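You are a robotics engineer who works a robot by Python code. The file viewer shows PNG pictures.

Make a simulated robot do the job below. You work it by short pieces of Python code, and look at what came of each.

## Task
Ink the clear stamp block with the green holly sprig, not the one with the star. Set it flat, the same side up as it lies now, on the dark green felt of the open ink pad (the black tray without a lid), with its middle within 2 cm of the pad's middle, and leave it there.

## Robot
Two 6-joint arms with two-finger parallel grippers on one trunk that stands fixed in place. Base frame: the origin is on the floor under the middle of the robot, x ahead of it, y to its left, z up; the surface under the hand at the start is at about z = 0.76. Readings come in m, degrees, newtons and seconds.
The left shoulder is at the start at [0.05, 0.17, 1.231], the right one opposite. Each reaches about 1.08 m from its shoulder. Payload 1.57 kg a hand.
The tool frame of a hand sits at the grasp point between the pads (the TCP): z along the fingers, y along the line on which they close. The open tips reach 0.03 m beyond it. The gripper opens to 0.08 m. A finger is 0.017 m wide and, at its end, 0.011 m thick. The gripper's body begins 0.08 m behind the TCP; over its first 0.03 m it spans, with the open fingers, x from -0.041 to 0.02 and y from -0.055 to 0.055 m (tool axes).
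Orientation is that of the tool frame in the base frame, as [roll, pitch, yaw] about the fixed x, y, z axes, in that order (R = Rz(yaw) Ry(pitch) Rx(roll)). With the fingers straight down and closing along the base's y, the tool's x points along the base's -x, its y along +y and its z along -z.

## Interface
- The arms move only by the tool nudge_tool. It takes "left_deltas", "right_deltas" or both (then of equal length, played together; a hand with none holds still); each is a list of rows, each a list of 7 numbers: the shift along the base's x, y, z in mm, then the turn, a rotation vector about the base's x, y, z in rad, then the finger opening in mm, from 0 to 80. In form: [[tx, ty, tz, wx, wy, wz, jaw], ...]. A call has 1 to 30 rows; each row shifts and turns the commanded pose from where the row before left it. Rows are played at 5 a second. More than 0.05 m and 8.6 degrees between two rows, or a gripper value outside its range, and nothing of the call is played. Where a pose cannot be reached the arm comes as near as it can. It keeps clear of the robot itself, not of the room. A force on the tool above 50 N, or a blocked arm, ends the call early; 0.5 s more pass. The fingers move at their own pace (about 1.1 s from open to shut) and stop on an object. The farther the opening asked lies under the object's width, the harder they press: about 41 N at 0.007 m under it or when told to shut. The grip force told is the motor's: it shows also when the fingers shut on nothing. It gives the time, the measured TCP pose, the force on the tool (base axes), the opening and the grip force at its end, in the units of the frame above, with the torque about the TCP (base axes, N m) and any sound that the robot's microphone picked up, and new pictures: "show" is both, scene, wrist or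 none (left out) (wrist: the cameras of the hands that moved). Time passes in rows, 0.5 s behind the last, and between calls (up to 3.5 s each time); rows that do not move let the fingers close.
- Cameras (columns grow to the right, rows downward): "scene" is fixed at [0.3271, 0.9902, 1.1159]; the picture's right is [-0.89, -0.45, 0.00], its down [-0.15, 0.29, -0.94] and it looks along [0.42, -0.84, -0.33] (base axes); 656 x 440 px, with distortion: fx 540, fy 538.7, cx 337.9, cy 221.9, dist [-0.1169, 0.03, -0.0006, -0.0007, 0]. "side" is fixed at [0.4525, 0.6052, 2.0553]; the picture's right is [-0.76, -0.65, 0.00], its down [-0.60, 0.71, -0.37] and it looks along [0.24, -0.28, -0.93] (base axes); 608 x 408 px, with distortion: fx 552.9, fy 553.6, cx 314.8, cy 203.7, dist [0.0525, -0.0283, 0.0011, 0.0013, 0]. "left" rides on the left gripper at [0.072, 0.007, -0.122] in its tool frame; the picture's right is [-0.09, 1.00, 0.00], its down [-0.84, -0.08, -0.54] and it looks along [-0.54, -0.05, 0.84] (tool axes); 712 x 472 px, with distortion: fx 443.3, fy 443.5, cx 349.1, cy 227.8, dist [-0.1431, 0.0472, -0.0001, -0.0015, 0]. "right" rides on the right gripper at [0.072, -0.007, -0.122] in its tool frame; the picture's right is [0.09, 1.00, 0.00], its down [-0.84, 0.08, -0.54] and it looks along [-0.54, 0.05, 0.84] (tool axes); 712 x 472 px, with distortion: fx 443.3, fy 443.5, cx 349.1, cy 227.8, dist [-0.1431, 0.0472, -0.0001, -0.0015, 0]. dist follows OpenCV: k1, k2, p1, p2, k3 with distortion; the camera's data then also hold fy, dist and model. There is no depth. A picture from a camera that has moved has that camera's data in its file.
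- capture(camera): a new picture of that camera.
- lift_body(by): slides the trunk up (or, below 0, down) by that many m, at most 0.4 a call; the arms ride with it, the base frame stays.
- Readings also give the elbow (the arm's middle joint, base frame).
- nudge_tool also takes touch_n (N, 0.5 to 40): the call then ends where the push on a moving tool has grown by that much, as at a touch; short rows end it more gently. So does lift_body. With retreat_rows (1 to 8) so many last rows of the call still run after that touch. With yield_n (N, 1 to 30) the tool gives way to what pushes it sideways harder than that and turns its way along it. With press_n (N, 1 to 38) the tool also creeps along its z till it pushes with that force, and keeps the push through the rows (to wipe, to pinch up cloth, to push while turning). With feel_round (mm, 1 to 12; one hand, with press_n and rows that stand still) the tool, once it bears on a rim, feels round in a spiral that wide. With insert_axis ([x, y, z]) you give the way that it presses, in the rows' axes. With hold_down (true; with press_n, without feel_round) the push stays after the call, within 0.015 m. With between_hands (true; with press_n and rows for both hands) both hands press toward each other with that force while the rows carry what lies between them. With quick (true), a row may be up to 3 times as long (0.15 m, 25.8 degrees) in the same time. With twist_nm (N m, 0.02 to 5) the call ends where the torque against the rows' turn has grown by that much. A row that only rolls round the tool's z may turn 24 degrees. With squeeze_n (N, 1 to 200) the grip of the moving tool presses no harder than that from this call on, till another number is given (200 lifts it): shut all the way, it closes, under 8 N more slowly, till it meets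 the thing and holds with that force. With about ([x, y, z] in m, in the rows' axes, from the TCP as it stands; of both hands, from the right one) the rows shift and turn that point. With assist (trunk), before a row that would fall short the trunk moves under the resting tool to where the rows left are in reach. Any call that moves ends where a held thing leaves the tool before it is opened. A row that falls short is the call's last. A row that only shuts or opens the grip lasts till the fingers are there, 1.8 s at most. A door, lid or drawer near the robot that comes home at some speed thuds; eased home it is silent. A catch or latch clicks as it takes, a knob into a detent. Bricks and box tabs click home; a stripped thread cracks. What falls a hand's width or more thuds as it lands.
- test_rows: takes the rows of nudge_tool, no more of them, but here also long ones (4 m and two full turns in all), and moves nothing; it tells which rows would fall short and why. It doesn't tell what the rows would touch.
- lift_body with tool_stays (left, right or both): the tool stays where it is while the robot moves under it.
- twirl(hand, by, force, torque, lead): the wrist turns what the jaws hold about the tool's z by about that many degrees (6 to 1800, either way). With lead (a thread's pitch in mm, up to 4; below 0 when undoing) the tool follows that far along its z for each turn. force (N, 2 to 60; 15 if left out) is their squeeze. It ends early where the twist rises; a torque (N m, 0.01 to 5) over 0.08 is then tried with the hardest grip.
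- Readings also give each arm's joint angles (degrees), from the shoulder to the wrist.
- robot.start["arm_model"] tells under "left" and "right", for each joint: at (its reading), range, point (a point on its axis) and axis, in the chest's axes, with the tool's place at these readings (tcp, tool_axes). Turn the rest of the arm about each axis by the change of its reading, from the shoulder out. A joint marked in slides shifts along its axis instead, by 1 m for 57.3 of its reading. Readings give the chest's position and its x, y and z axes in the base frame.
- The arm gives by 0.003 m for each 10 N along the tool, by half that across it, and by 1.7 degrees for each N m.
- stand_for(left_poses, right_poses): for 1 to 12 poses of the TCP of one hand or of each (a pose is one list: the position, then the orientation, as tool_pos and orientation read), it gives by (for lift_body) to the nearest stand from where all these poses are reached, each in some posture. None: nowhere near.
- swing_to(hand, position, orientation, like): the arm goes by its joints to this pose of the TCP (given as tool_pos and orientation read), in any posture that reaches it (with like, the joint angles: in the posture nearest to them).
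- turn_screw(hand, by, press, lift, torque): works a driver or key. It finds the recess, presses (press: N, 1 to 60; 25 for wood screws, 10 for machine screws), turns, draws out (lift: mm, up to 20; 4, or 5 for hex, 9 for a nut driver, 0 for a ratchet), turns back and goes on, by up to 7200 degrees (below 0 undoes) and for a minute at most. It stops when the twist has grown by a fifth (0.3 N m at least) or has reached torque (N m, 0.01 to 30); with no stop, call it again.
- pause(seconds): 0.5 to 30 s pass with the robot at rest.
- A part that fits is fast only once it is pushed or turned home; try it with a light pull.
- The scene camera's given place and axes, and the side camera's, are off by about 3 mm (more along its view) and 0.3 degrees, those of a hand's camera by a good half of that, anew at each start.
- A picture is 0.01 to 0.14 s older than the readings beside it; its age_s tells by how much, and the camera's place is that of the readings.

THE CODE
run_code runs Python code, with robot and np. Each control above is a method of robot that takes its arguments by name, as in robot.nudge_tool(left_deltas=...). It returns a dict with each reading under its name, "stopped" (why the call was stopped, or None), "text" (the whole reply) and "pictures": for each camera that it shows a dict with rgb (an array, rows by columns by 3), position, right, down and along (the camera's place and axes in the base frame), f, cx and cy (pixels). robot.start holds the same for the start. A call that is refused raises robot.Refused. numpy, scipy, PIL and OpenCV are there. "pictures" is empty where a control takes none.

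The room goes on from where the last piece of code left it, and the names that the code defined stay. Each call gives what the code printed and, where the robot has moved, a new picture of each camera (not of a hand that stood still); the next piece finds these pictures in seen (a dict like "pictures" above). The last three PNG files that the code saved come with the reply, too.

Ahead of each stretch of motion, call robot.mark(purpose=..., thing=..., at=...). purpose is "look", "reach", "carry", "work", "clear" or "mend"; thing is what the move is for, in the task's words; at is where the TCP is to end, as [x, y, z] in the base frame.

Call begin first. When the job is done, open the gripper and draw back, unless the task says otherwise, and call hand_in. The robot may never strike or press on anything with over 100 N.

Request:
begin()

```text
The code runs in /workdir/runs/start0.
time: 0.0
left_tool_pos: [0.7935, 0.1702, 1.009]
left_orientation: [179.9, -0.1, 180.0]
left_ft_force: [-0.4, 0.7, -0.5]
left_ft_torque: [0.02, -0.06, -0.01]
left_gripper_width: 0.0802
left_grip_force: 0.1
left_joint angles: [0.0, 0.0, 8.9, 10.7, 0.0, -90.0, 0.0]
left_elbow: [0.693, 0.173, 1.2297]
right_tool_pos: [0.7935, -0.1696, 1.0095]
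right_orientation: [179.9, -0.1, -180.0]
right_ft_force: [0.6, -0.2, 0.0]
right_ft_torque: [0.01, -0.01, 0.02]
right_gripper_width: 0.0797
right_grip_force: 0.1
right_joint angles: [0.0, 0.0, 8.5, 11.1, 0.0, -90.0, 0.0]
right_elbow: [0.6927, -0.1723, 1.2301]
trunk travel left (down, up): [-0.736, 0.234]
chest position: [0.0007, -0.0001, 1.2304]
chest axes: [[1.0, 0.0, -0.0009], [0.0, 1.0, 0.0], [0.0009, 0.0, 1.0]]
at 0 s; pictures: scene, right, left, side
```

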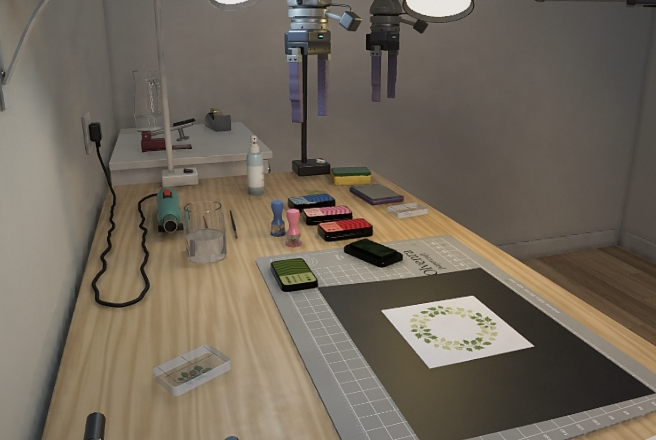

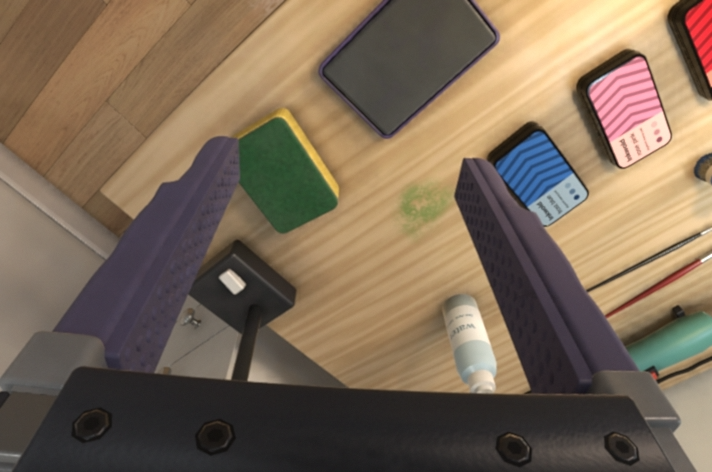

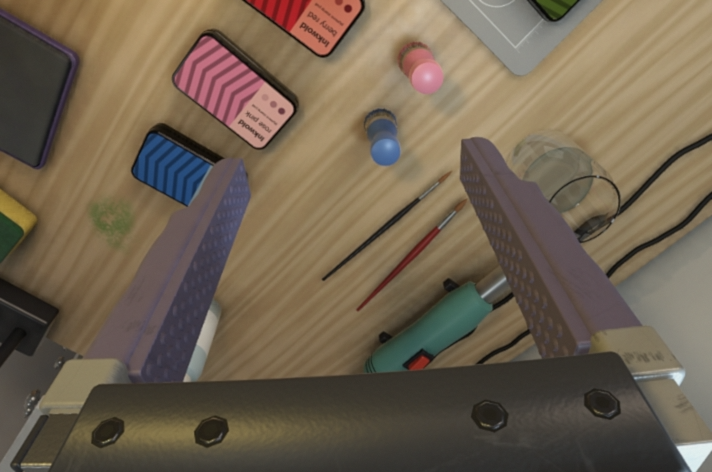

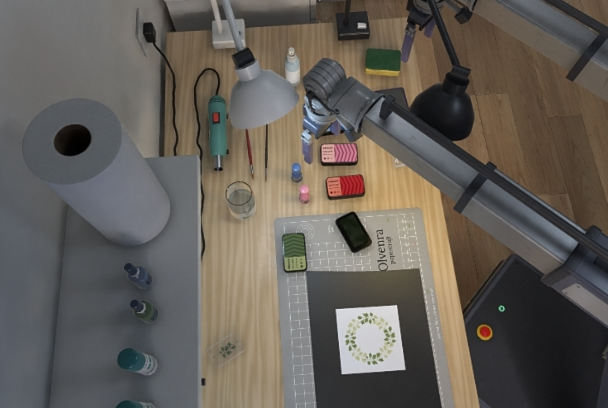

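```python
from PIL import Image
import cv2
S=robot.start
print(S.keys())
for k,p in S['pictures'].items():
    print(k,{a:(b if a!='rgb' else b.shape) for a,b in p.items()})
print(S['arm_model'])
def crop(p,box,s,name):
    im=Image.fromarray(np.asarray(p['rgb']).astype('uint8')).crop(box)
    im=im.resize((im.width*s,im.height*s),Image.BICUBIC); im.save(name)
P=S['pictures']
crop(P['scene'],(140,325,250,410),9,'a.png')
crop(P['side'],(195,320,260,380),14,'b.png')
crop(P['scene'],(260,170,450,300),6,'c.png')
```

```text
dict_keys(['stopped', 'text', 'time', 'left_tool_pos', 'left_orientation', 'left_ft_force', 'left_ft_torque', 'left_gripper_width', 'left_grip_force', 'left_joint angles', 'left_elbow', 'right_tool_pos', 'right_orientation', 'right_ft_force', 'right_ft_torque', 'right_gripper_width', 'right_grip_force', 'right_joint angles', 'right_elbow', 'trunk travel left (down, up)', 'chest position', 'chest axes', 'pictures', 'arm_model'])
scene {'position': array([0.3271, 0.9902, 1.1159]), 'right': array([-0.8943, -0.4475,  0.    ]), 'down': array([-0.1474,  0.2945, -0.9442]), 'along': array([ 0.4225, -0.8444, -0.3293]), 'f': 540.0, 'cx': 337.9, 'cy': 221.9, 'fy': 538.7, 'dist': array([-0.1169,  0.03  , -0.0006, -0.0007,  0.    ]), 'model': 'radial', 'age_s': 0.045, 'rgb': (440, 656, 3)}
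right {'position': array([ 0.7212, -0.1768,  1.1318]), 'right': array([-9.160e-02,  9.958e-01,  3.000e-04]), 'down': array([0.8374, 0.0769, 0.5411]), 'along': array([ 0.5388,  0.0499, -0.841 ]), 'f': 443.3, 'cx': 349.1, 'cy': 227.8, 'fy': 443.5, 'dist': array([-1.431e-01,  4.720e-02, -1.000e-04, -1.500e-03,  0.000e+00]), 'model': 'radial', 'age_s': 0.045, 'rgb': (472, 712, 3)}
left {'position': array([0.7221, 0.1782, 1.1325]), 'right': array([ 9.130e-02,  9.959e-01, -5.000e-04]), 'down': array([ 0.8385, -0.0766,  0.5396]), 'along': array([ 0.5373, -0.0497, -0.8419]), 'f': 443.3, 'cx': 349.1, 'cy': 227.8, 'fy': 443.5, 'dist': array([-1.431e-01,  4.720e-02, -1.000e-04, -1.500e-03,  0.000e+00]), 'model': 'radial', 'age_s': 0.033, 'rgb': (472, 712, 3)}
side {'position': array([0.4525, 0.6052, 2.0553]), 'right': array([-0.7607, -0.6491,  0.    ]), 'down': array([-0.6042,  0.7082, -0.3651]), 'along': array([ 0.237 , -0.2777, -0.931 ]), 'f': 552.9, 'cx': 314.8, 'cy': 203.7, 'fy': 553.6, 'dist': array([ 0.0525, -0.0283,  0.0011,  0.0013,  0.    ]), 'model': 'radial', 'age_s': 0.054, 'rgb': (408, 608, 3)}
{'left': {'at': [0.0, 0.0, 8.9, 10.73, 0.0, -90.01, 0.0], 'range': [[-107.0, 107.0], [0.0, 0.0], [0.0, 14.0], [0.0, 14.0], [-164.0, 164.0], [-115.0, 115.0], [-172.0, 172.0]], 'point': [[0.049, 0.17, -0.1093], [0.0489, 0.17, 0.0007], [0.4842, 0.17, 0.0011], [0.6914, 0.17, 0.0013], [0.6914, 0.17, 0.0013], [0.7914, 0.17, 0.0014], [0.7915, 0.17, -0.0636]], 'axis': [[-0.0009, 0.0, 1.0], [0.0, 0.0, 0.0], [1.0, 0.0, 0.0009], [1.0, 0.0, 0.0009], [-1.0, 0.0, -0.0009], [0.0, -1.0, 0.0], [-0.0008, 0.0, 1.0]], 'slides': [False, False, True, True, False, False, False], 'tcp': [0.7916, 0.17, -0.2186], 'tool_axes': [[-1.0, 0.0, -0.0008], [0.0, 1.0, 0.0], [0.0008, 0.0, -1.0]]}, 'right': {'at':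 [0.0, 0.0, 8.49, 11.13, 0.0, -90.0, 0.0], 'range': [[-107.0, 107.0], [0.0, 0.0], [0.0, 14.0], [0.0, 14.0], [-164.0, 164.0], [-115.0, 115.0], [-172.0, 172.0]], 'point': [[0.049, -0.17, -0.1093], [0.0489, -0.17, 0.0007], [0.4771, -0.17, 0.0011], [0.6914, -0.17, 0.0013], [0.6914, -0.17, 0.0013], [0.7914, -0.17, 0.0014], [0.7915, -0.17, -0.0636]], 'axis': [[0.0009, 0.0, -1.0], [0.0, 0.0, 0.0], [1.0, 0.0, 0.0009], [1.0, 0.0, 0.0009], [1.0, 0.0, 0.0009], [0.0, -1.0, 0.0001], [0.0009, -0.0001, -1.0]], 'slides': [False, False, True, True, False, False, False], 'tcp': [0.7916, -0.17, -0.2186], 'tool_axes': [[-1.0, 0.0001, -0.0009], [0.0001, 1.0, -0.0001], [0.0009, -0.0001, -1.0]]}}
at 0 s; pictures: a.png, b.png, c.png
```

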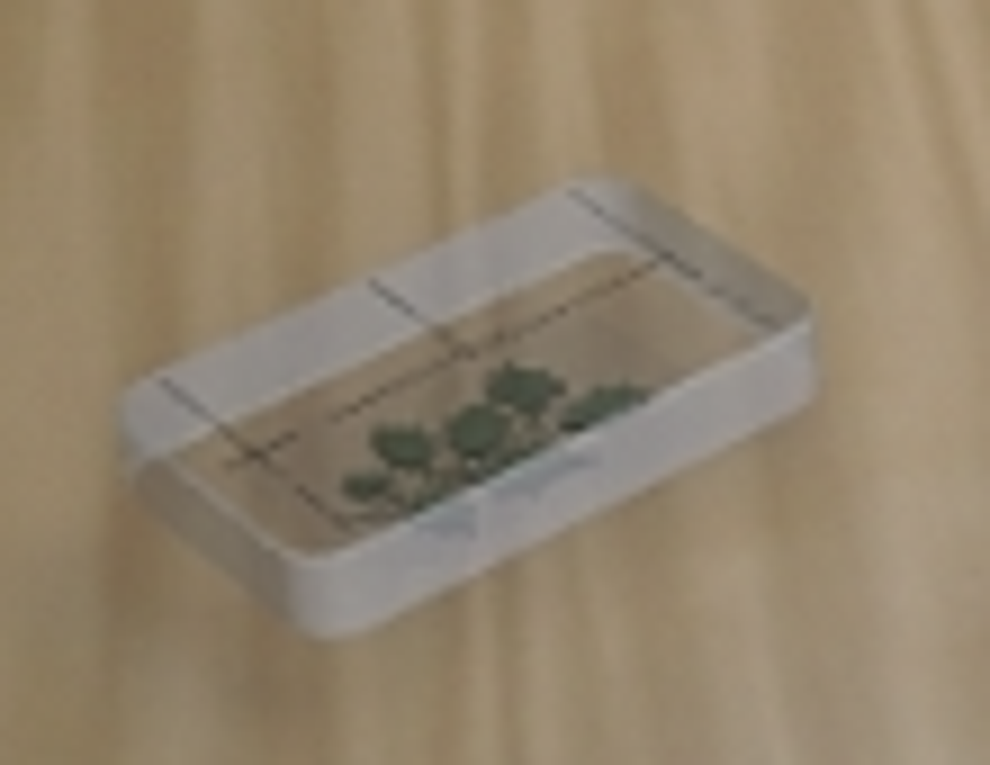

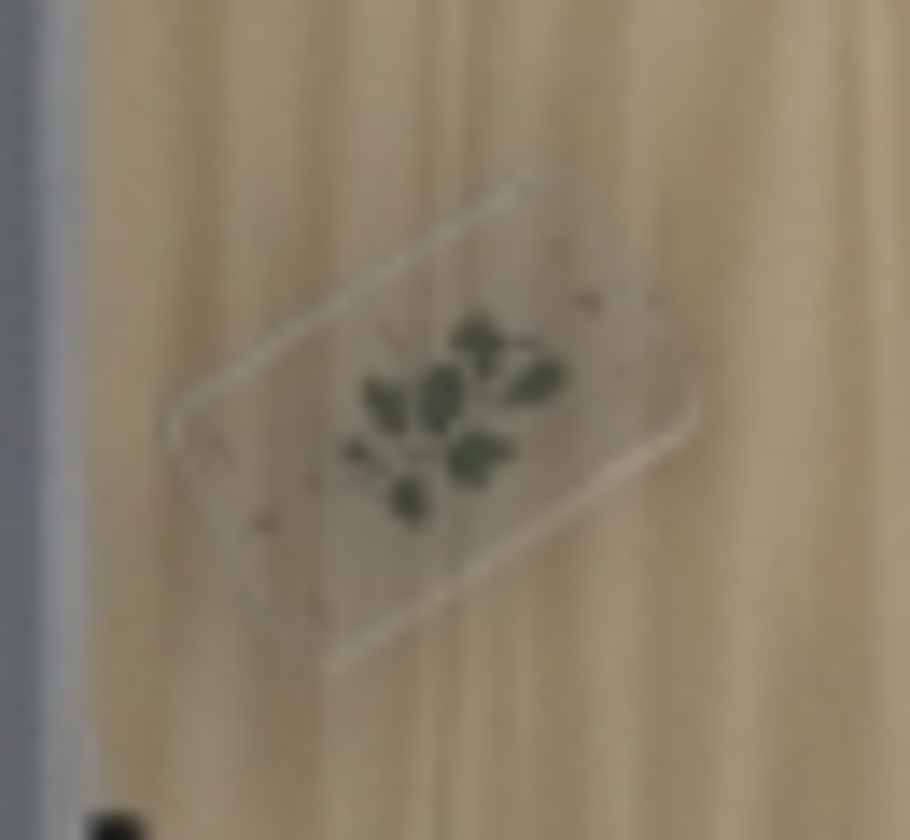

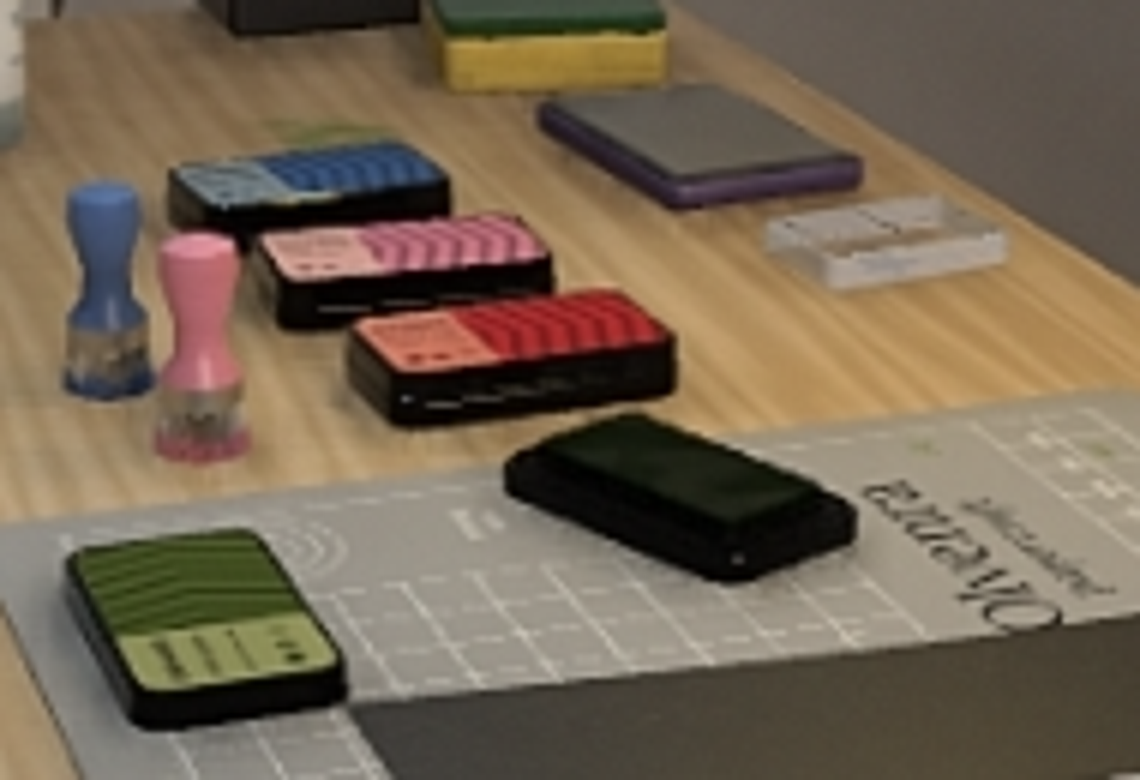

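```python
def getpic(cam):
    r=robot.capture(camera=cam); return r['pictures'][cam]
def avg(cam,n=8):
    ps=[getpic(cam) for _ in range(n)]
    p=dict(ps[-1]); p['rgb']=np.mean([q['rgb'].astype(float) for q in ps],0); return p
A={c:avg(c) for c in ['scene','side']}
def K(p): return np.array([[p['f'],0,p['cx']],[0,p['fy'],p['cy']],[0,0,1.]])
def Rm(p): return np.array([p['right'],p['down'],p['along']])
def ray(p,uv):
    x=cv2.undistortPointsIter(np.array(uv,float).reshape(1,1,2),K(p),np.array(p['dist']),None,None,(3,50,1e-9)).ravel()
    d=Rm(p).T@np.array([x[0],x[1],1]); return np.array(p['position']),d/np.linalg.norm(d)
def onz(p,uv,z):
    o,d=ray(p,uv); return o+d*(z-o[2])/d[2]
def proj(p,X):
    X=np.atleast_2d(X).astype(float); Y=(X-p['position'])@Rm(p).T
    return cv2.projectPoints(Y,np.zeros(3),np.zeros(3),K(p),np.array(p['dist']))[0].reshape(-1,2)
def tri(*obs):
    M=np.zeros((3,3));b=np.zeros(3);rs=[]
    for p,uv in obs:
        o,d=ray(p,uv);N=np.eye(3)-np.outer(d,d);M+=N;b+=N@o;rs.append((o,N))
    X=np.linalg.solve(M,b);return X,[np.linalg.norm(N@(X-o)) for o,N in rs]
def crop(p,box,s,name,gain=1,off=0,gamma=1,polys=[]):
    a=np.clip((np.asarray(p['rgb']).astype(float)-off)*gain,0,255)
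    a=255*(a/255)**gamma
    a=a[box[1]:box[3],box[0]:box[2]].astype('float32')
    a=cv2.resize(a,None,fx=s,fy=s,interpolation=cv2.INTER_CUBIC).clip(0,255).astype('uint8').copy()
    for X in polys:
        uv=(proj(p,X)+.5-np.array(box[:2]))*s-.5
        cv2.polylines(a,[np.round(uv).astype(np.int32)],True,(255,0,0),1,cv2.LINE_AA)
    Image.fromarray(a).save(name)
def uc(box,s,xy): return (np.array(xy)+.5)/s-.5+np.array(box[:2])
crop(A['side'],(195,320,260,380),14,'a.png',gain=3.5,off=90)
crop(A['side'],(320,200,385,260),14,'b.png',gamma=.5)
crop(A['scene'],(335,225,415,280),12,'c.png',gamma=.5)
```

```text
at 0 s; pictures: a.png, b.png, c.png
```

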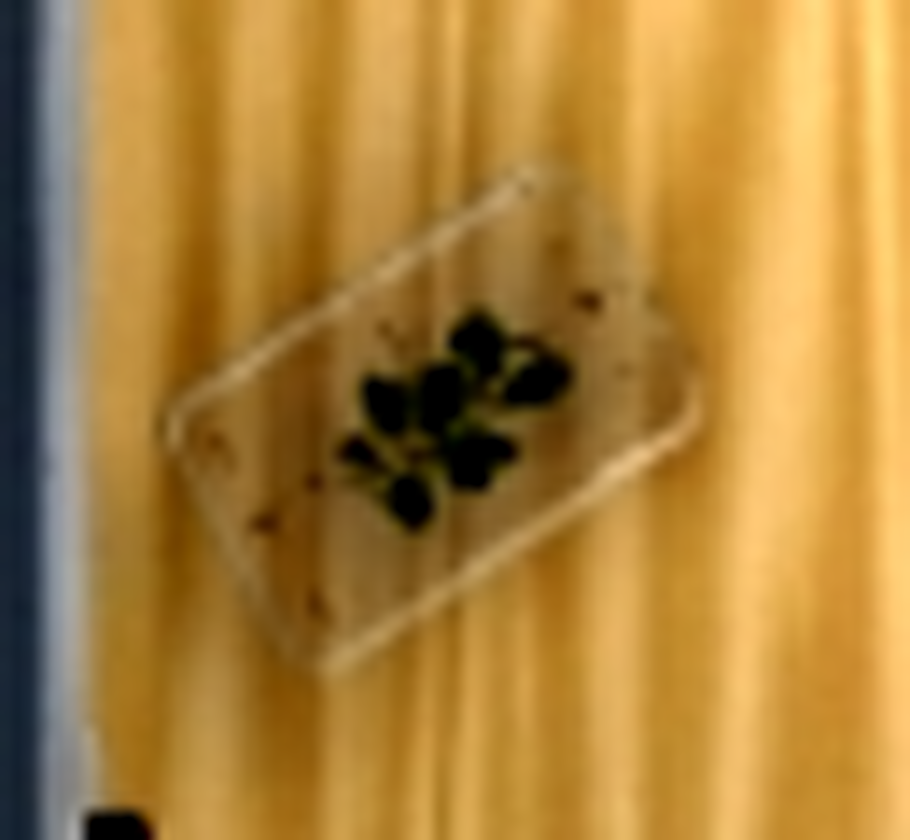

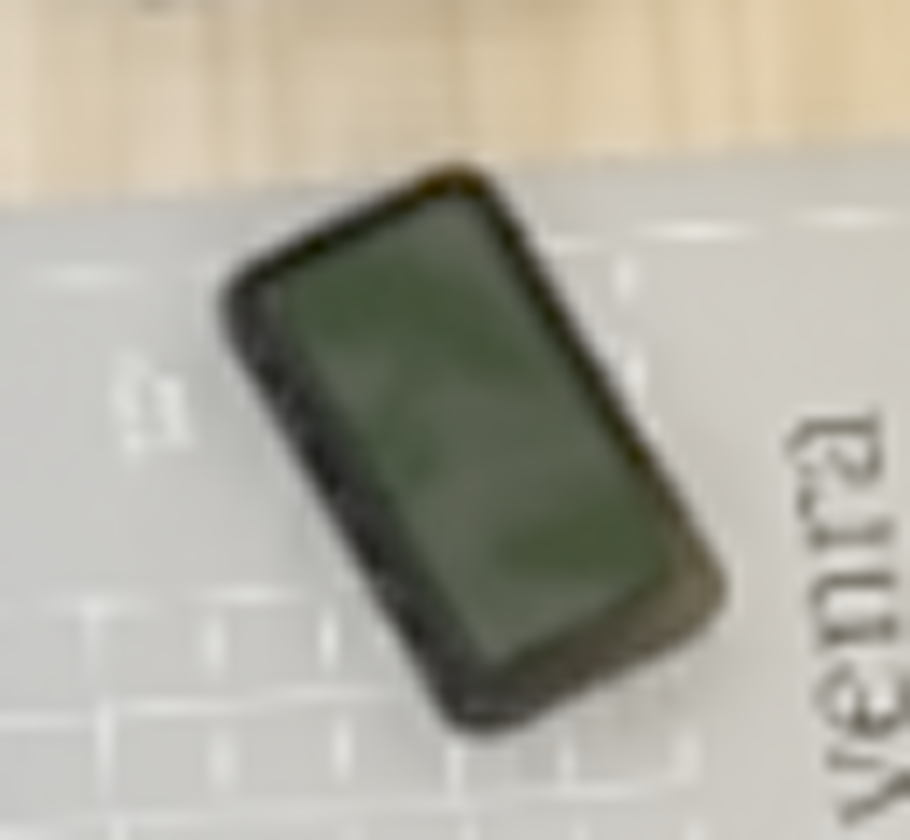

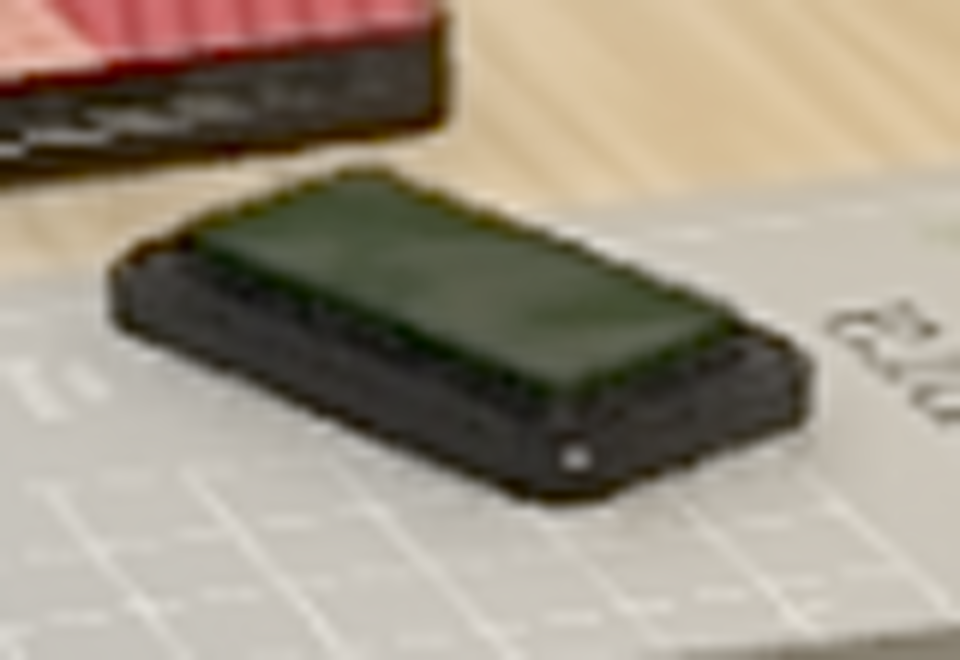

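```python
sc,sd=A['scene'],A['side']
bs=(320,200,385,260); bc=(335,225,415,280)
F=[]
for a,b in [((268,285),(185,238)),((468,192),(365,163)),((678,560),(745,315)),((482,665),(563,395))]:
    X,e=tri((sd,uc(bs,14,a)),(sc,uc(bc,12,b))); print('felt',X.round(4),np.round(e,4));F.append(X)
F=np.array(F);print(F.mean(0))
b1=(195,320,260,380); b2=(140,325,250,410)
for n,a,b in [('leaf',(388,402),(402,445)),('leaf',(441,397),(478,430)),('leaf',(477,342),(522,390)),('leaf',(357,453),(366,487)),('cross',(263,522),(258,455)),('cross',(588,300),(672,260)),
  ('c',(155,415),(105,405)),('c',(550,155),(605,160)),('c',(712,420),(830,310)),('c',(318,685),(305,570))]:
    X,e=tri((sd,uc(b1,14,a)),(sc,uc(b2,9,b))); print(n,X.round(4),np.round(e,4))
for a,b in [((335.5,309),(381,309.5)),((397,305),(473,295.5)),((405,370),(535,346)),((341,374),(429,368))]:
    X,e=tri((sd,a),(sc,b)); print('card',X.round(4),np.round(e,4))
crop(sc,b2,9,'a.png',gain=2,off=50)
crop(sc,(0,0,656,440),2,'b.png',gamma=.8)
crop(sd,(0,0,608,408),2,'c.png',gamma=.8)
```

```text
felt [0.6995 0.2153 0.7758] [0.0069 0.0069]
felt [0.685  0.1803 0.7776] [0.0052 0.0052]
felt [0.6148 0.2095 0.7771] [0.0052 0.0052]
felt [0.628  0.2456 0.7764] [0.006 0.006]
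[0.65683921 0.21267414 0.77671586]
leaf [0.7095 0.6203 0.7608] [0.005 0.005]
leaf [0.7031 0.614  0.7613] [0.0054 0.0054]
leaf [0.7047 0.604  0.7607] [0.0055 0.0055]
leaf [0.7077 0.6292 0.7607] [0.0052 0.0052]
cross [0.7084 0.6457 0.7754] [0.0057 0.0057]
cross [0.6926 0.5876 0.7744] [0.0058 0.0058]
c [0.7338 0.6452 0.7737] [0.0055 0.0055]
c [0.7129 0.5751 0.7764] [0.0055 0.0055]
c [0.665  0.5891 0.7763] [0.0047 0.0047]
c [0.686  0.6591 0.7753] [0.0036 0.0036]
card [0.5691 0.3873 0.7647] [0.005 0.005]
card [0.4666 0.2872 0.7628] [0.0044 0.0044]
card [0.3657 0.3917 0.7647] [0.0045 0.0045]
card [0.4683 0.4905 0.7648] [0.0047 0.0047]
at 0 s; pictures: a.png, b.png, c.png
```

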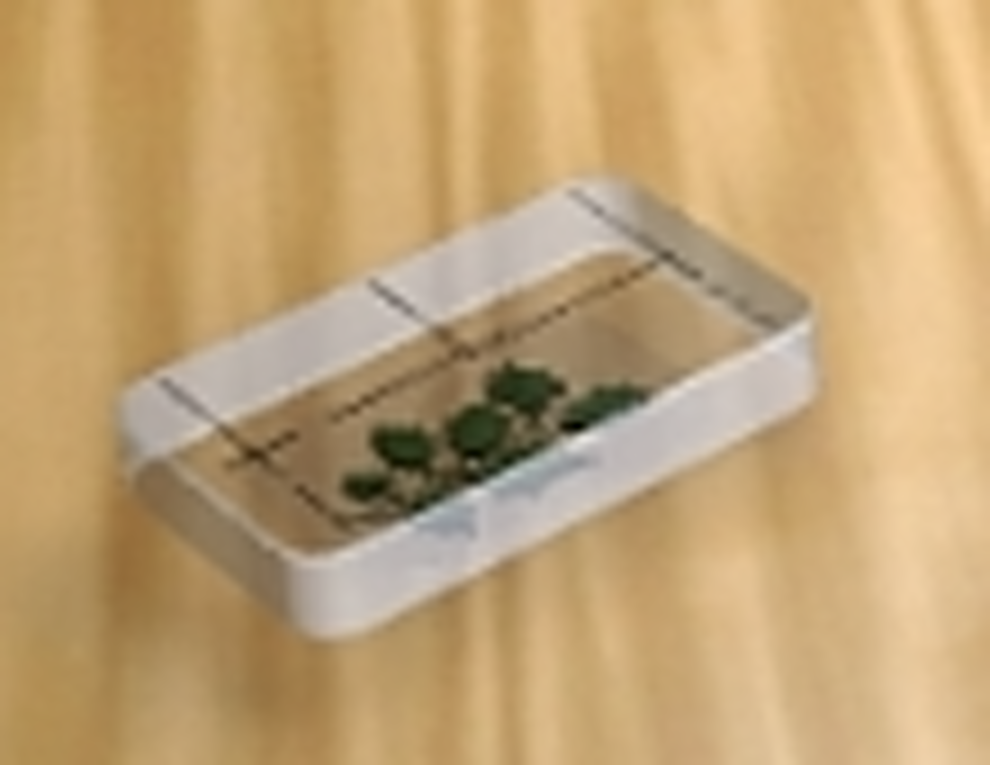

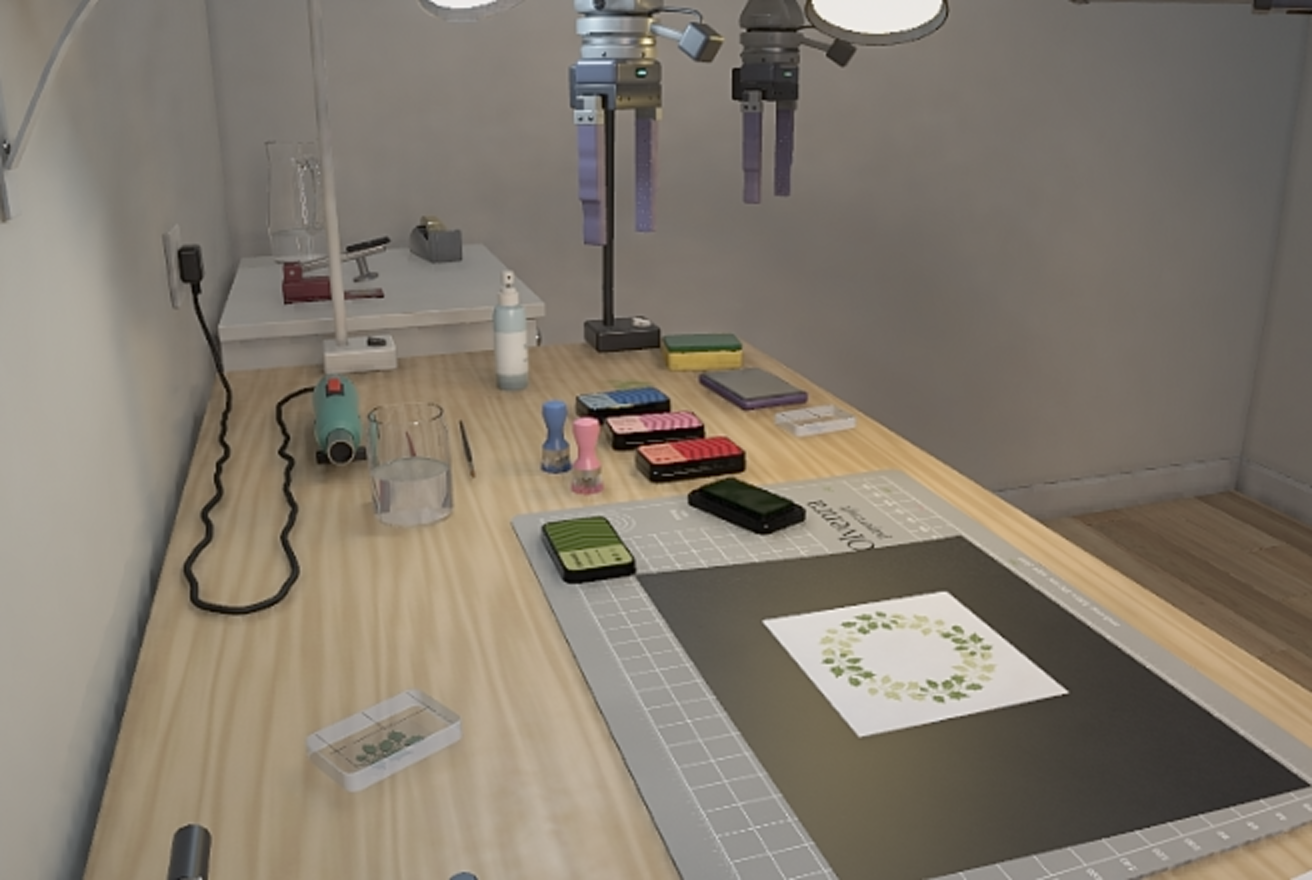

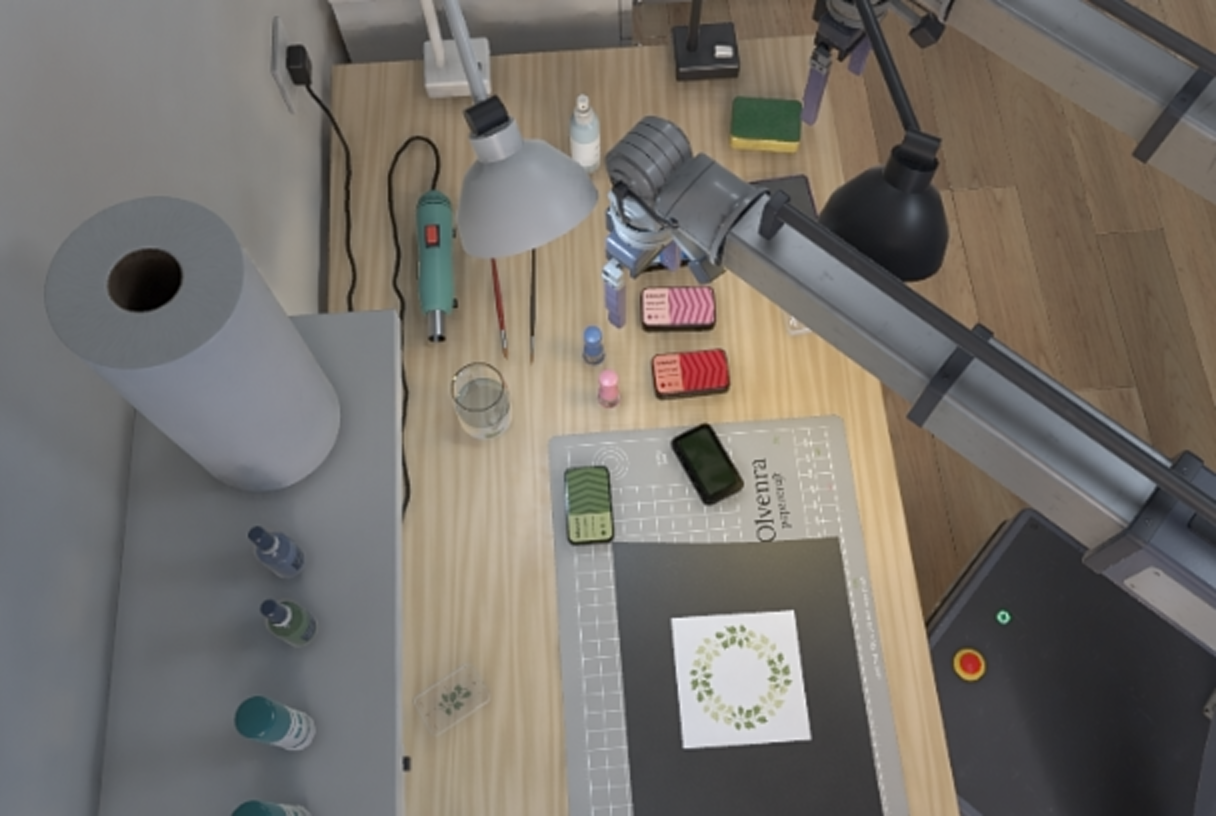

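```python
np.set_printoptions(precision=4,suppress=True)
h=lambda x,y:((x+.5)/2-.5,(y+.5)/2-.5)
T=[onz(sc,h(*u),.76) for u in [(222,372),(84,878)]]+[onz(sd,h(*u),.76) for u in [(332,66),(329,310)]]
print('table back',T)
E=[onz(sd,h(*u),.76) for u in [(815,36),(880,385),(958,812)]]
print('table front',E)
al=(T[1]-T[0]);al/=np.linalg.norm(al); nw=np.array([al[1],-al[0],0]); print(al,nw,[t@nw for t in T],[t@nw for t in E])
B=np.array([.7,.617,.775]);print('block n',B@nw, 'along',B@al)
for z in [1.1,1.15,1.2,1.25,1.3,1.35,1.4]:
    print(z,'back',[round(onz(sd,h(*u),z)@nw,3) for u in [(133,412),(98,812)]],'front',[round(onz(sd,h(*u),z)@nw,3) for u in [(394,312),(397,812),(404,812)]],'end',onz(sd,h(396,311),z))
print('white lamp',tri((sd,h(528,215)),(sc,h(472,0))))
print('black lamp',tri((sd,h(882,238)),(sc,h(877,10))))
print('glass top',tri((sd,h(478,387)),(sc,h(405,412))))
print('bottle top',tri((sd,h(583,98)),(sc,h(508,272))))
print('sponge',tri((sd,h(766,118)),(sc,h(703,341))))
print('pink',tri((sd,h(608,378)),(sc,h(586,421))))
print('pen',tri((sd,h(406,763)),(sc,h(190,832))))
print('star block',onz(sc,h(815,415),.775))
pr=S['pictures']['right']
im=pr['rgb'].copy()
for y in [-.17-.046,-.17+.046]:
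    q=[[.7935+a,y+b,.76] for a,b in [(-.01,-.007),(.01,-.007),(.01,.007),(-.01,.007)]]
    cv2.polylines(im,[proj(pr,q).astype(np.int32)],True,(255,0,0),1)
Image.fromarray(im).save('a.png')
print(robot.test_rows(left_deltas=[[-93,447,0,0,0,0,80],[0,0,-215,0,0,0,80]])['text'])
print(robot.stand_for(left_poses=[[.7,.617,.793,180,0,180],[.657,.213,.81,180,0,180]])['text'])
```

```text
table back [array([1.4247, 0.0862, 0.76  ]), array([0.7543, 0.7658, 0.76  ]), array([1.4432, 0.0973, 0.76  ]), array([1.1686, 0.3689, 0.76  ])]
table front [array([ 0.9528, -0.3904,  0.76  ]), array([ 0.5621, -0.0099,  0.76  ]), array([0.2043, 0.3462, 0.76  ])]
[-0.7023  0.7119  0.    ] [0.7119 0.7023 0.    ] [np.float64(1.0747982214717111), np.float64(1.0747982214717111), np.float64(1.095783007954856), np.float64(1.0910155588337112)] [np.float64(0.40414341511650237), np.float64(0.39324414916807654), np.float64(0.3885882271332576)]
block n 0.9316386921472705 along -0.05232922027054729
1.1 back [np.float64(1.176), np.float64(1.171)] front [np.float64(0.939), np.float64(0.933), np.float64(0.927)] end [0.9313 0.3901 1.1   ]
1.15 back [np.float64(1.154), np.float64(1.149)] front [np.float64(0.929), np.float64(0.923), np.float64(0.918)] end [0.9062 0.4014 1.15  ]
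1.2 back [np.float64(1.131), np.float64(1.127)] front [np.float64(0.919), np.float64(0.913), np.float64(0.908)] end [0.8811 0.4127 1.2   ]
1.25 back [np.float64(1.109), np.float64(1.104)] front [np.float64(0.909), np.float64(0.904), np.float64(0.899)] end [0.8561 0.4239 1.25  ]
1.3 back [np.float64(1.087), np.float64(1.082)] front [np.float64(0.899), np.float64(0.894), np.float64(0.89)] end [0.831  0.4352 1.3   ]
1.35 back [np.float64(1.064), np.float64(1.06)] front [np.float64(0.889), np.float64(0.884), np.float64(0.88)] end [0.806  0.4464 1.35  ]
1.4 back [np.float64(1.042), np.float64(1.038)] front [np.float64(0.879), np.float64(0.875), np.float64(0.871)] end [0.7809 0.4577 1.4   ]
white lamp (array([0.8721, 0.2586, 1.1732]), [np.float64(0.0003916855023998448), np.float64(0.00039168550240006113)])
black lamp (array([0.6074, 0.0639, 1.1688]), [np.float64(0.004166732979830603), np.float64(0.004166732979830423)])
glass top (array([0.9084, 0.3392, 0.8508]), [np.float64(0.005096984071916347), np.float64(0.005096984071916385)])
bottle top (array([ 1.0585, -0.0235,  0.897 ]), [np.float64(0.006630419095119628), np.float64(0.006630419095119529)])
sponge (array([ 0.9024, -0.2186,  0.7891]), [np.float64(0.007562548908968049), np.float64(0.0075625489089677965)])
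pink (array([0.8061, 0.223 , 0.824 ]), [np.float64(0.0059323567080250125), np.float64(0.005932356708024953)])
pen (array([0.7073, 0.715 , 0.7721]), [np.float64(0.018076074330165132), np.float64(0.018076074330165295)])
star block [ 0.6768 -0.0317  0.775 ]
left hand would fall short: row 2 (row 2: the arm can't take that pose from this posture; short by 0.215 m and 0.0 degrees; no clear posture reaches the last pose from here; with assist the robot looks for a place from which the rows are in reach)
by: None
at 0 s; pictures: scene, side, a.png
```

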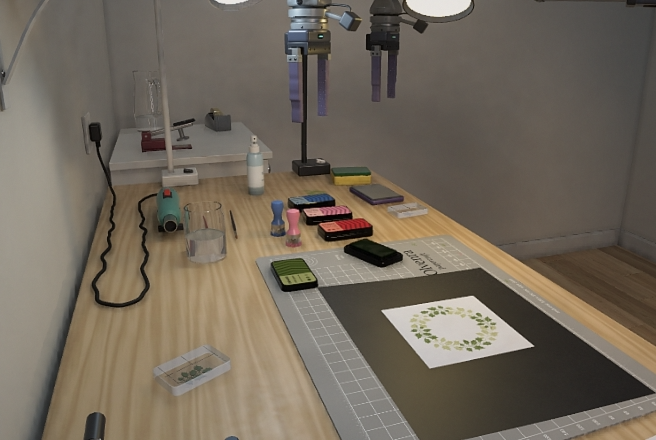

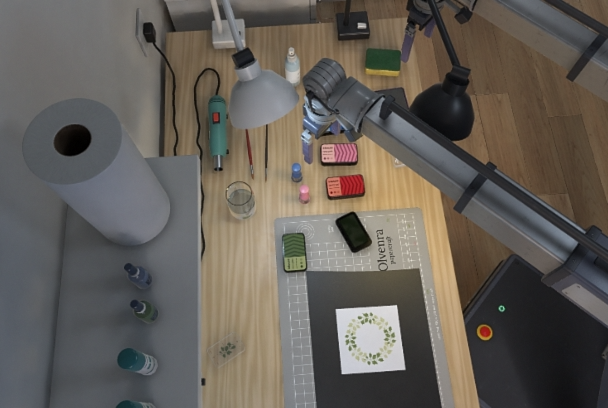

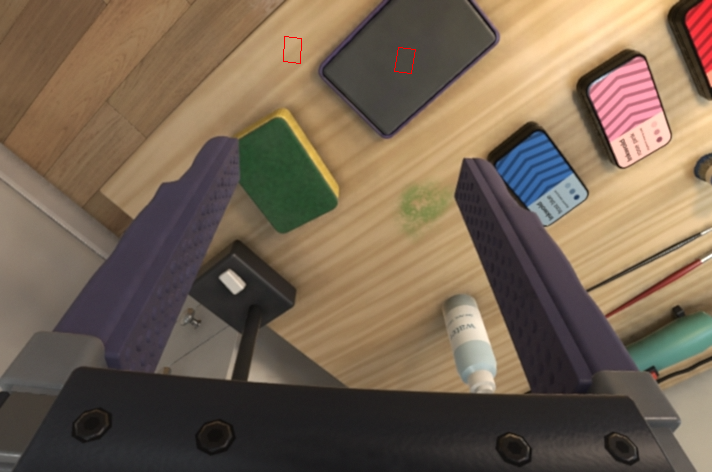

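```python
X,e=tri((sd,h(283,62)),(sc,h(172,265)));print('outlet',X,e,X@nw)
o,d=ray(sc,h(6,215));t=(X@nw-o@nw)/(d@nw);Xb=o+t*d;print('bracket foot',Xb,Xb@al)
o,d=ray(sc,h(68,0));t=(Xb@al-o@al)/(d@al);Xc=o+t*d;print('bracket strut',Xc,Xc@nw)
def ease(n):
    t=np.arange(n+1)/n; return 3*t**2-2*t**3
def bez(P,s):
    P=[np.array(p,float) for p in P]
    while len(P)>1: P=[(1-s)*a+s*b for a,b in zip(P[:-1],P[1:])]
    return P[0]
def rows(P,dyaw,jaw,n):
    s=ease(n); pts=np.array([bez(P,x) for x in s]); d=np.diff(pts,axis=0)*1000; w=np.diff(s)*np.radians(dyaw)
    return [[float(a[0]),float(a[1]),0.,0.,0.,float(b),float(jaw)] for a,b in zip(d,w)],pts
L,pl=rows([(.7935,.1702),(.63,.27),(.652,.465)],74.8,80,16)
R_,prr=rows([(.7935,-.1696),(.665,-.25)],0,80,16)
print('white',np.linalg.norm(pl-[.872,.259],axis=1).round(3))
ang=np.radians(180+74.8*ease(16));cam=pl+.11*np.c_[np.cos(ang),np.sin(ang)]
print('cam-black',np.linalg.norm(cam-[.607,.064],axis=1).round(3))
print('n',(pl@nw[:2]).round(3))
print(np.abs(np.array(L)).max(0))
print(robot.test_rows(left_deltas=L,right_deltas=R_)['text'])
print(robot.stand_for(left_poses=[[.7,.617,.794,180,0,-105.2]])['text'])
print(robot.stand_for(left_poses=[[.657,.213,.81,180,0,157.4]])['text'])
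```

```text
outlet [1.367  0.1912 0.9189] [np.float64(0.006015991105022162), np.float64(0.006015991105022251)] 1.107492245545114
bracket foot [0.9383 0.6258 1.046 ] -0.21339895397737602
bracket strut [0.9028 0.5908 1.1621] 1.0575992186568943
white [0.119 0.119 0.122 0.128 0.137 0.149 0.164 0.181 0.199 0.217 0.234 0.251
 0.267 0.28  0.291 0.299 0.301]
cam-black [0.131 0.129 0.126 0.122 0.122 0.126 0.135 0.148 0.164 0.182 0.202 0.223
 0.244 0.264 0.28  0.291 0.295]
n [0.684 0.683 0.681 0.678 0.675 0.674 0.675 0.68  0.688 0.699 0.714 0.731
 0.748 0.764 0.778 0.787 0.791]
[19.2987 29.0107  0.      0.      0.      0.1218 80.    ]
every row is in reach
by: None
by: -0.2
at 0 s; pictures: scene, side
```

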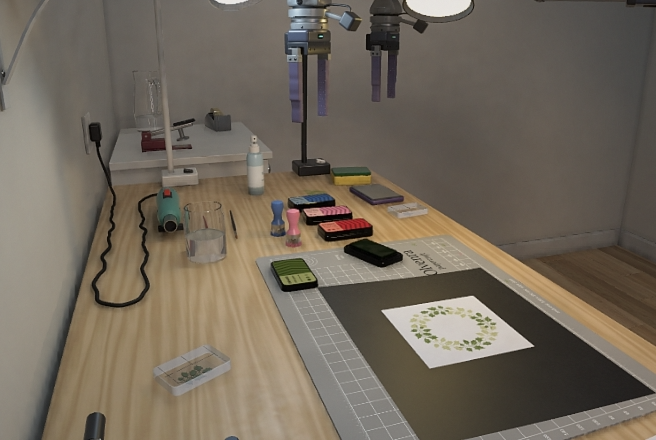

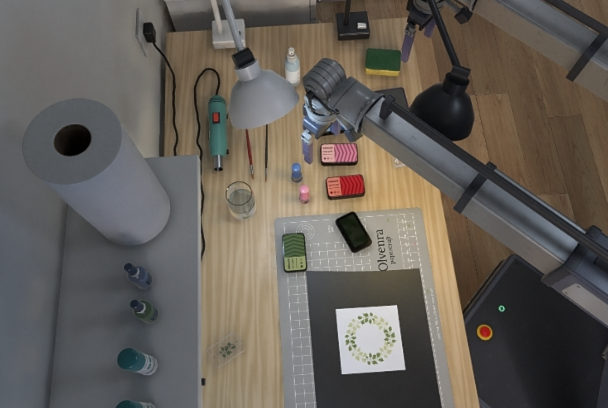

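```python
for z in [.809,.80,.789,.759]:
    print(z,robot.stand_for(left_poses=[[.7,.617,z,180,0,-105.2]])['text'])
print(robot.test_rows(left_deltas=[[-141,295,0,0,0,1.305,80],[48,152,0,0,0,0,80],[-43,-404,0,0,0,-1.7,80]])['text'])
```

```text
0.809 by: None
0.8 by: None
0.789 by: None
0.759 by: None
every row is in reach
at 0 s; pictures: scene, side
```

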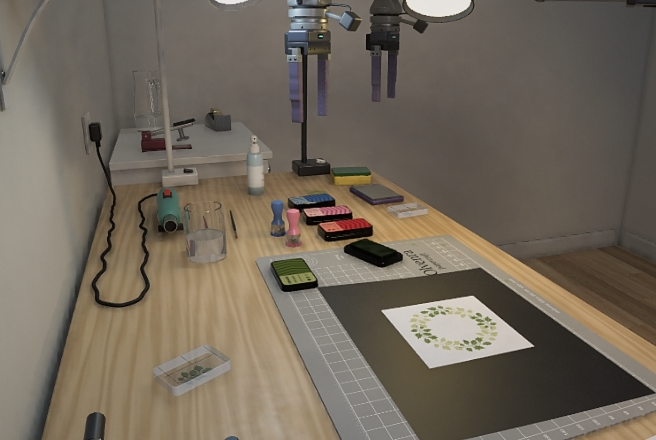

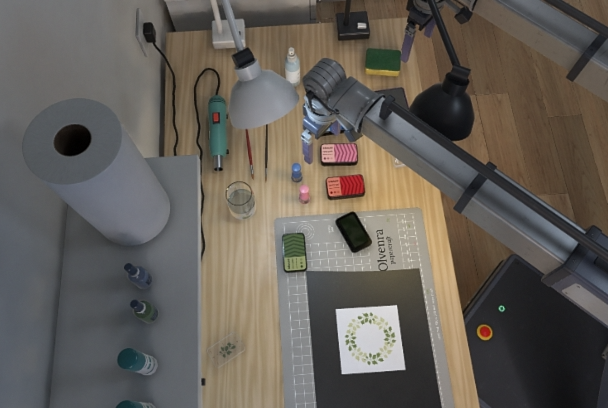

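```python
for p in [[.7,.617,1.009,180,0,-105.2],[.7,.617,1.009,180,0,180],[.7,.617,.809,180,0,180],[.7,.617,.811,180,0,-105.2],[.652,.465,1.009,180,0,-105.2],[.652,.465,.81,180,0,-105.2],[.657,.213,.794,180,0,157.4],[.7,.617,.81,180,0,-145],[.8,.17,.81,180,0,180],[.84,.17,.81,180,0,180]]:
    print(p,robot.stand_for(left_poses=[p])['text'])
print(robot.test_rows(left_deltas=[[-141,295,0,0,0,1.305,80],[48,152,0,0,0,0,80],[8,6,0,0,0,0,80],[8,6,0,0,0,0,80],[40,30,0,0,0,0,80],[40,30,0,0,0,0,80]])['text'])
```

```text
[0.7, 0.617, 1.009, 180, 0, -105.2] by: None
[0.7, 0.617, 1.009, 180, 0, 180] by: None
[0.7, 0.617, 0.809, 180, 0, 180] by: None
[0.7, 0.617, 0.811, 180, 0, -105.2] by: -0.2
[0.652, 0.465, 1.009, 180, 0, -105.2] by: None
[0.652, 0.465, 0.81, 180, 0, -105.2] by: -0.2
[0.657, 0.213, 0.794, 180, 0, 157.4] by: None
[0.7, 0.617, 0.81, 180, 0, -145] by: -0.2
[0.8, 0.17, 0.81, 180, 0, 180] by: -0.2
[0.84, 0.17, 0.81, 180, 0, 180] by: -0.2
left hand would fall short: row 6 (row 6: joint 2, 3 at its end (1 is at the shoulder); short by 0.037 m and 0.0 degrees; no clear posture reaches the last pose from here; with assist the robot looks for a place from which the rows are in reach)
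at 0 s; pictures: scene, side
```

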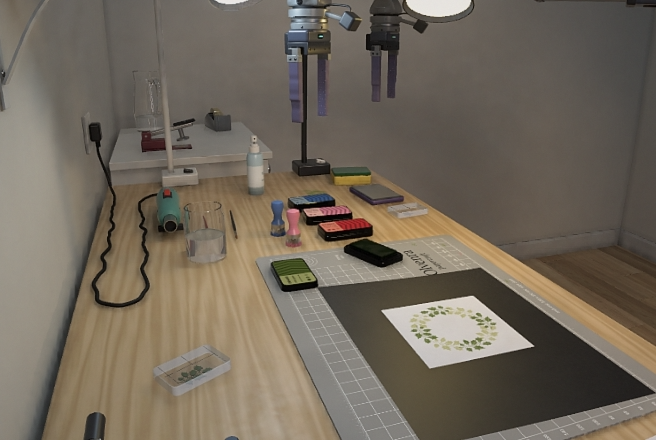

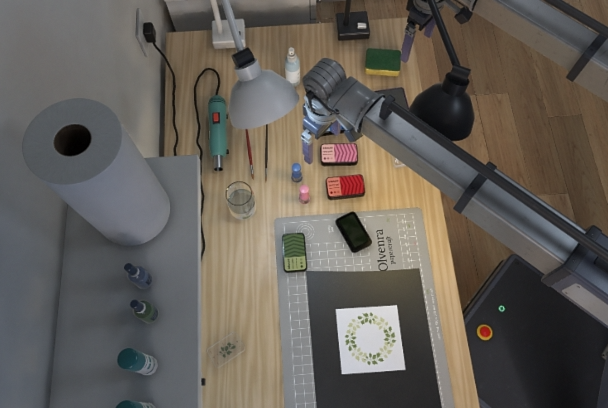

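```python
THING="clear stamp block with the green holly sprig"
robot.mark(purpose="reach",thing=THING,at=[.70,.617,.794])
r=robot.nudge_tool(left_deltas=L,right_deltas=R_)
print(r['text'])
L1=avg('left',4)
print({k:v for k,v in L1.items() if k!='rgb'})
```

```text
time: 4.0
left_tool_pos: [0.652, 0.4639, 1.01]
left_orientation: [180.0, -0.2, -105.0]
left_ft_force: [0.4, 0.8, -0.5]
left_ft_torque: [-0.03, -0.01, 0.0]
left_gripper_width: 0.0802
left_grip_force: 0.0
left_joint angles: [26.2, 0.0, 6.9, 8.6, 0.1, -90.1, 48.7]
left_elbow: [0.5625, 0.4216, 1.2319]
right_tool_pos: [0.6655, -0.25, 1.0103]
right_orientation: [179.9, -0.1, -180.0]
right_ft_force: [-0.2, 0.1, -0.4]
right_ft_torque: [0.01, -0.02, -0.03]
right_gripper_width: 0.0797
right_grip_force: 0.1
right_joint angles: [7.5, 0.0, 5.0, 7.6, 0.0, -90.1, -7.5]
right_elbow: [0.5632, -0.2377, 1.2312]
left joints allow a turn about the tool's z of: [220.0, -120.0]
right joints allow a turn about the tool's z of: [180.0, -160.0]
trunk travel left (down, up): [-0.736, 0.234]
chest position: [0.0003, 0.0003, 1.2304]
chest axes: [[1.0, 0.0, -0.0006], [0.0, 1.0, -0.0003], [0.0006, 0.0003, 1.0]]
{'position': array([0.6253, 0.3997, 1.1315]), 'right': array([-0.9377,  0.3477,  0.0007]), 'down': array([0.2932, 0.7897, 0.5389]), 'along': array([ 0.1868,  0.5054, -0.8424]), 'f': 443.3, 'cx': 349.1, 'cy': 227.8, 'fy': 443.5, 'dist': array([-0.1431,  0.0472, -0.0001, -0.0015,  0.    ]), 'model': 'radial', 'age_s': 0.028}
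at 4 s; pictures: scene, right, left, side
```

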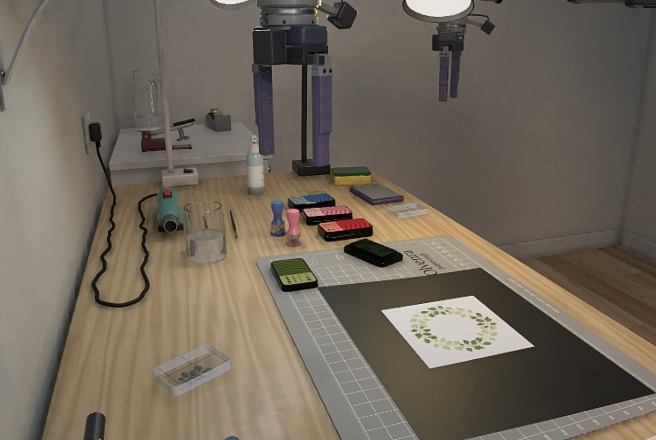

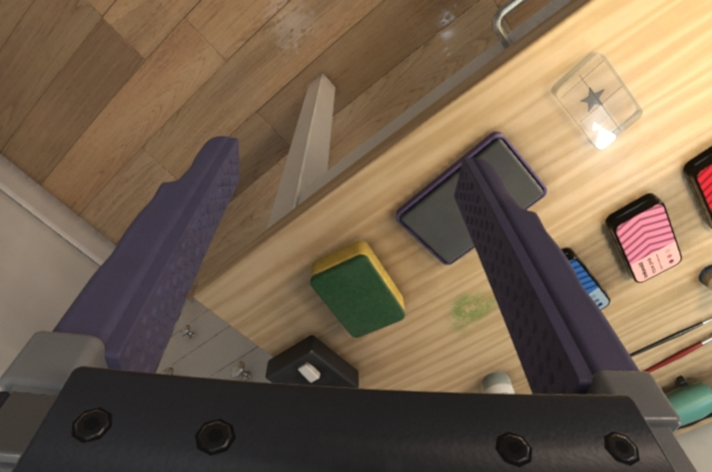

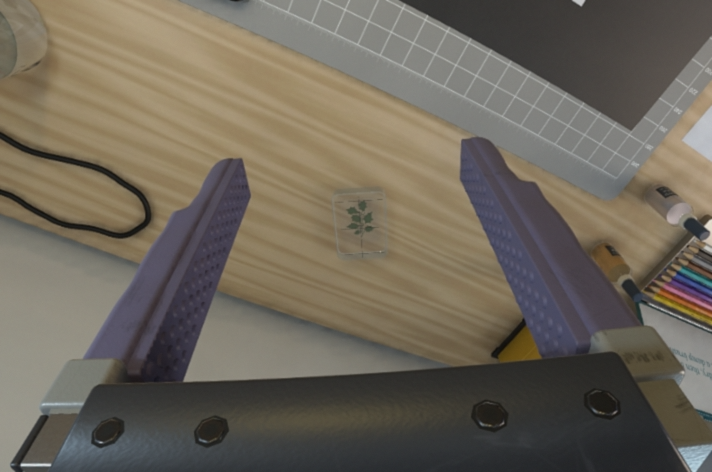

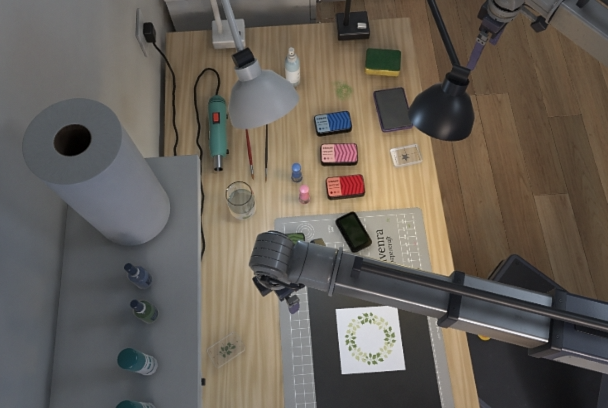

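```python
r=robot.lift_body(by=-0.17)
print(r['text'])
L2=avg('left',6)
def rect(c,yaw,l,w,z):
    u=np.array([np.cos(np.radians(yaw)),np.sin(np.radians(yaw))]);v=np.array([-u[1],u[0]])
    return np.array([[*(np.array(c[:2])+a*u*l/2+b*v*w/2),z] for a,b in [(1,1),(1,-1),(-1,-1),(-1,1)]])
def boxat(p,X,hw):
    u=proj(p,X)[0].round().astype(int);return (u[0]-hw,u[1]-hw,u[0]+hw,u[1]+hw)
bx1=boxat(L1,B,50);bx2=boxat(L2,B,55);print(bx1,bx2)
crop(L1,bx1,9,'a.png',gain=2.5,off=60)
crop(L2,bx2,9,'b.png',gain=2.5,off=60)
```

```text
time: 6.6
left_tool_pos: [0.6511, 0.4649, 0.84]
left_orientation: [180.0, -0.2, -105.0]
left_ft_force: [-0.5, -0.2, 0.5]
left_ft_torque: [-0.02, 0.02, 0.01]
left_gripper_width: 0.0802
left_grip_force: 0.1
left_joint angles: [26.2, 0.0, 6.9, 8.6, 0.1, -90.1, 48.7]
left_elbow: [0.5591, 0.4206, 1.0595]
right_tool_pos: [0.6644, -0.2508, 0.8406]
right_orientation: [179.9, -0.1, -180.0]
right_ft_force: [-0.3, -0.3, -0.2]
right_ft_torque: [-0.02, -0.01, -0.02]
right_gripper_width: 0.0797
right_grip_force: 0.0
right_joint angles: [7.5, 0.0, 5.0, 7.6, 0.0, -90.1, -7.5]
right_elbow: [0.565, -0.2369, 1.0599]
trunk travel left (down, up): [-0.566, 0.404]
chest position: [-0.0, -0.0005, 1.0605]
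chest axes: [[1.0, 0.0, -0.0005], [0.0, 1.0, -0.0003], [0.0005, 0.0003, 1.0]]
(np.int64(305), np.int64(179), np.int64(405), np.int64(279)) (np.int64(305), np.int64(317), np.int64(415), np.int64(427))
at 7 s; pictures: scene, right, left, side, a.png, b.png
```

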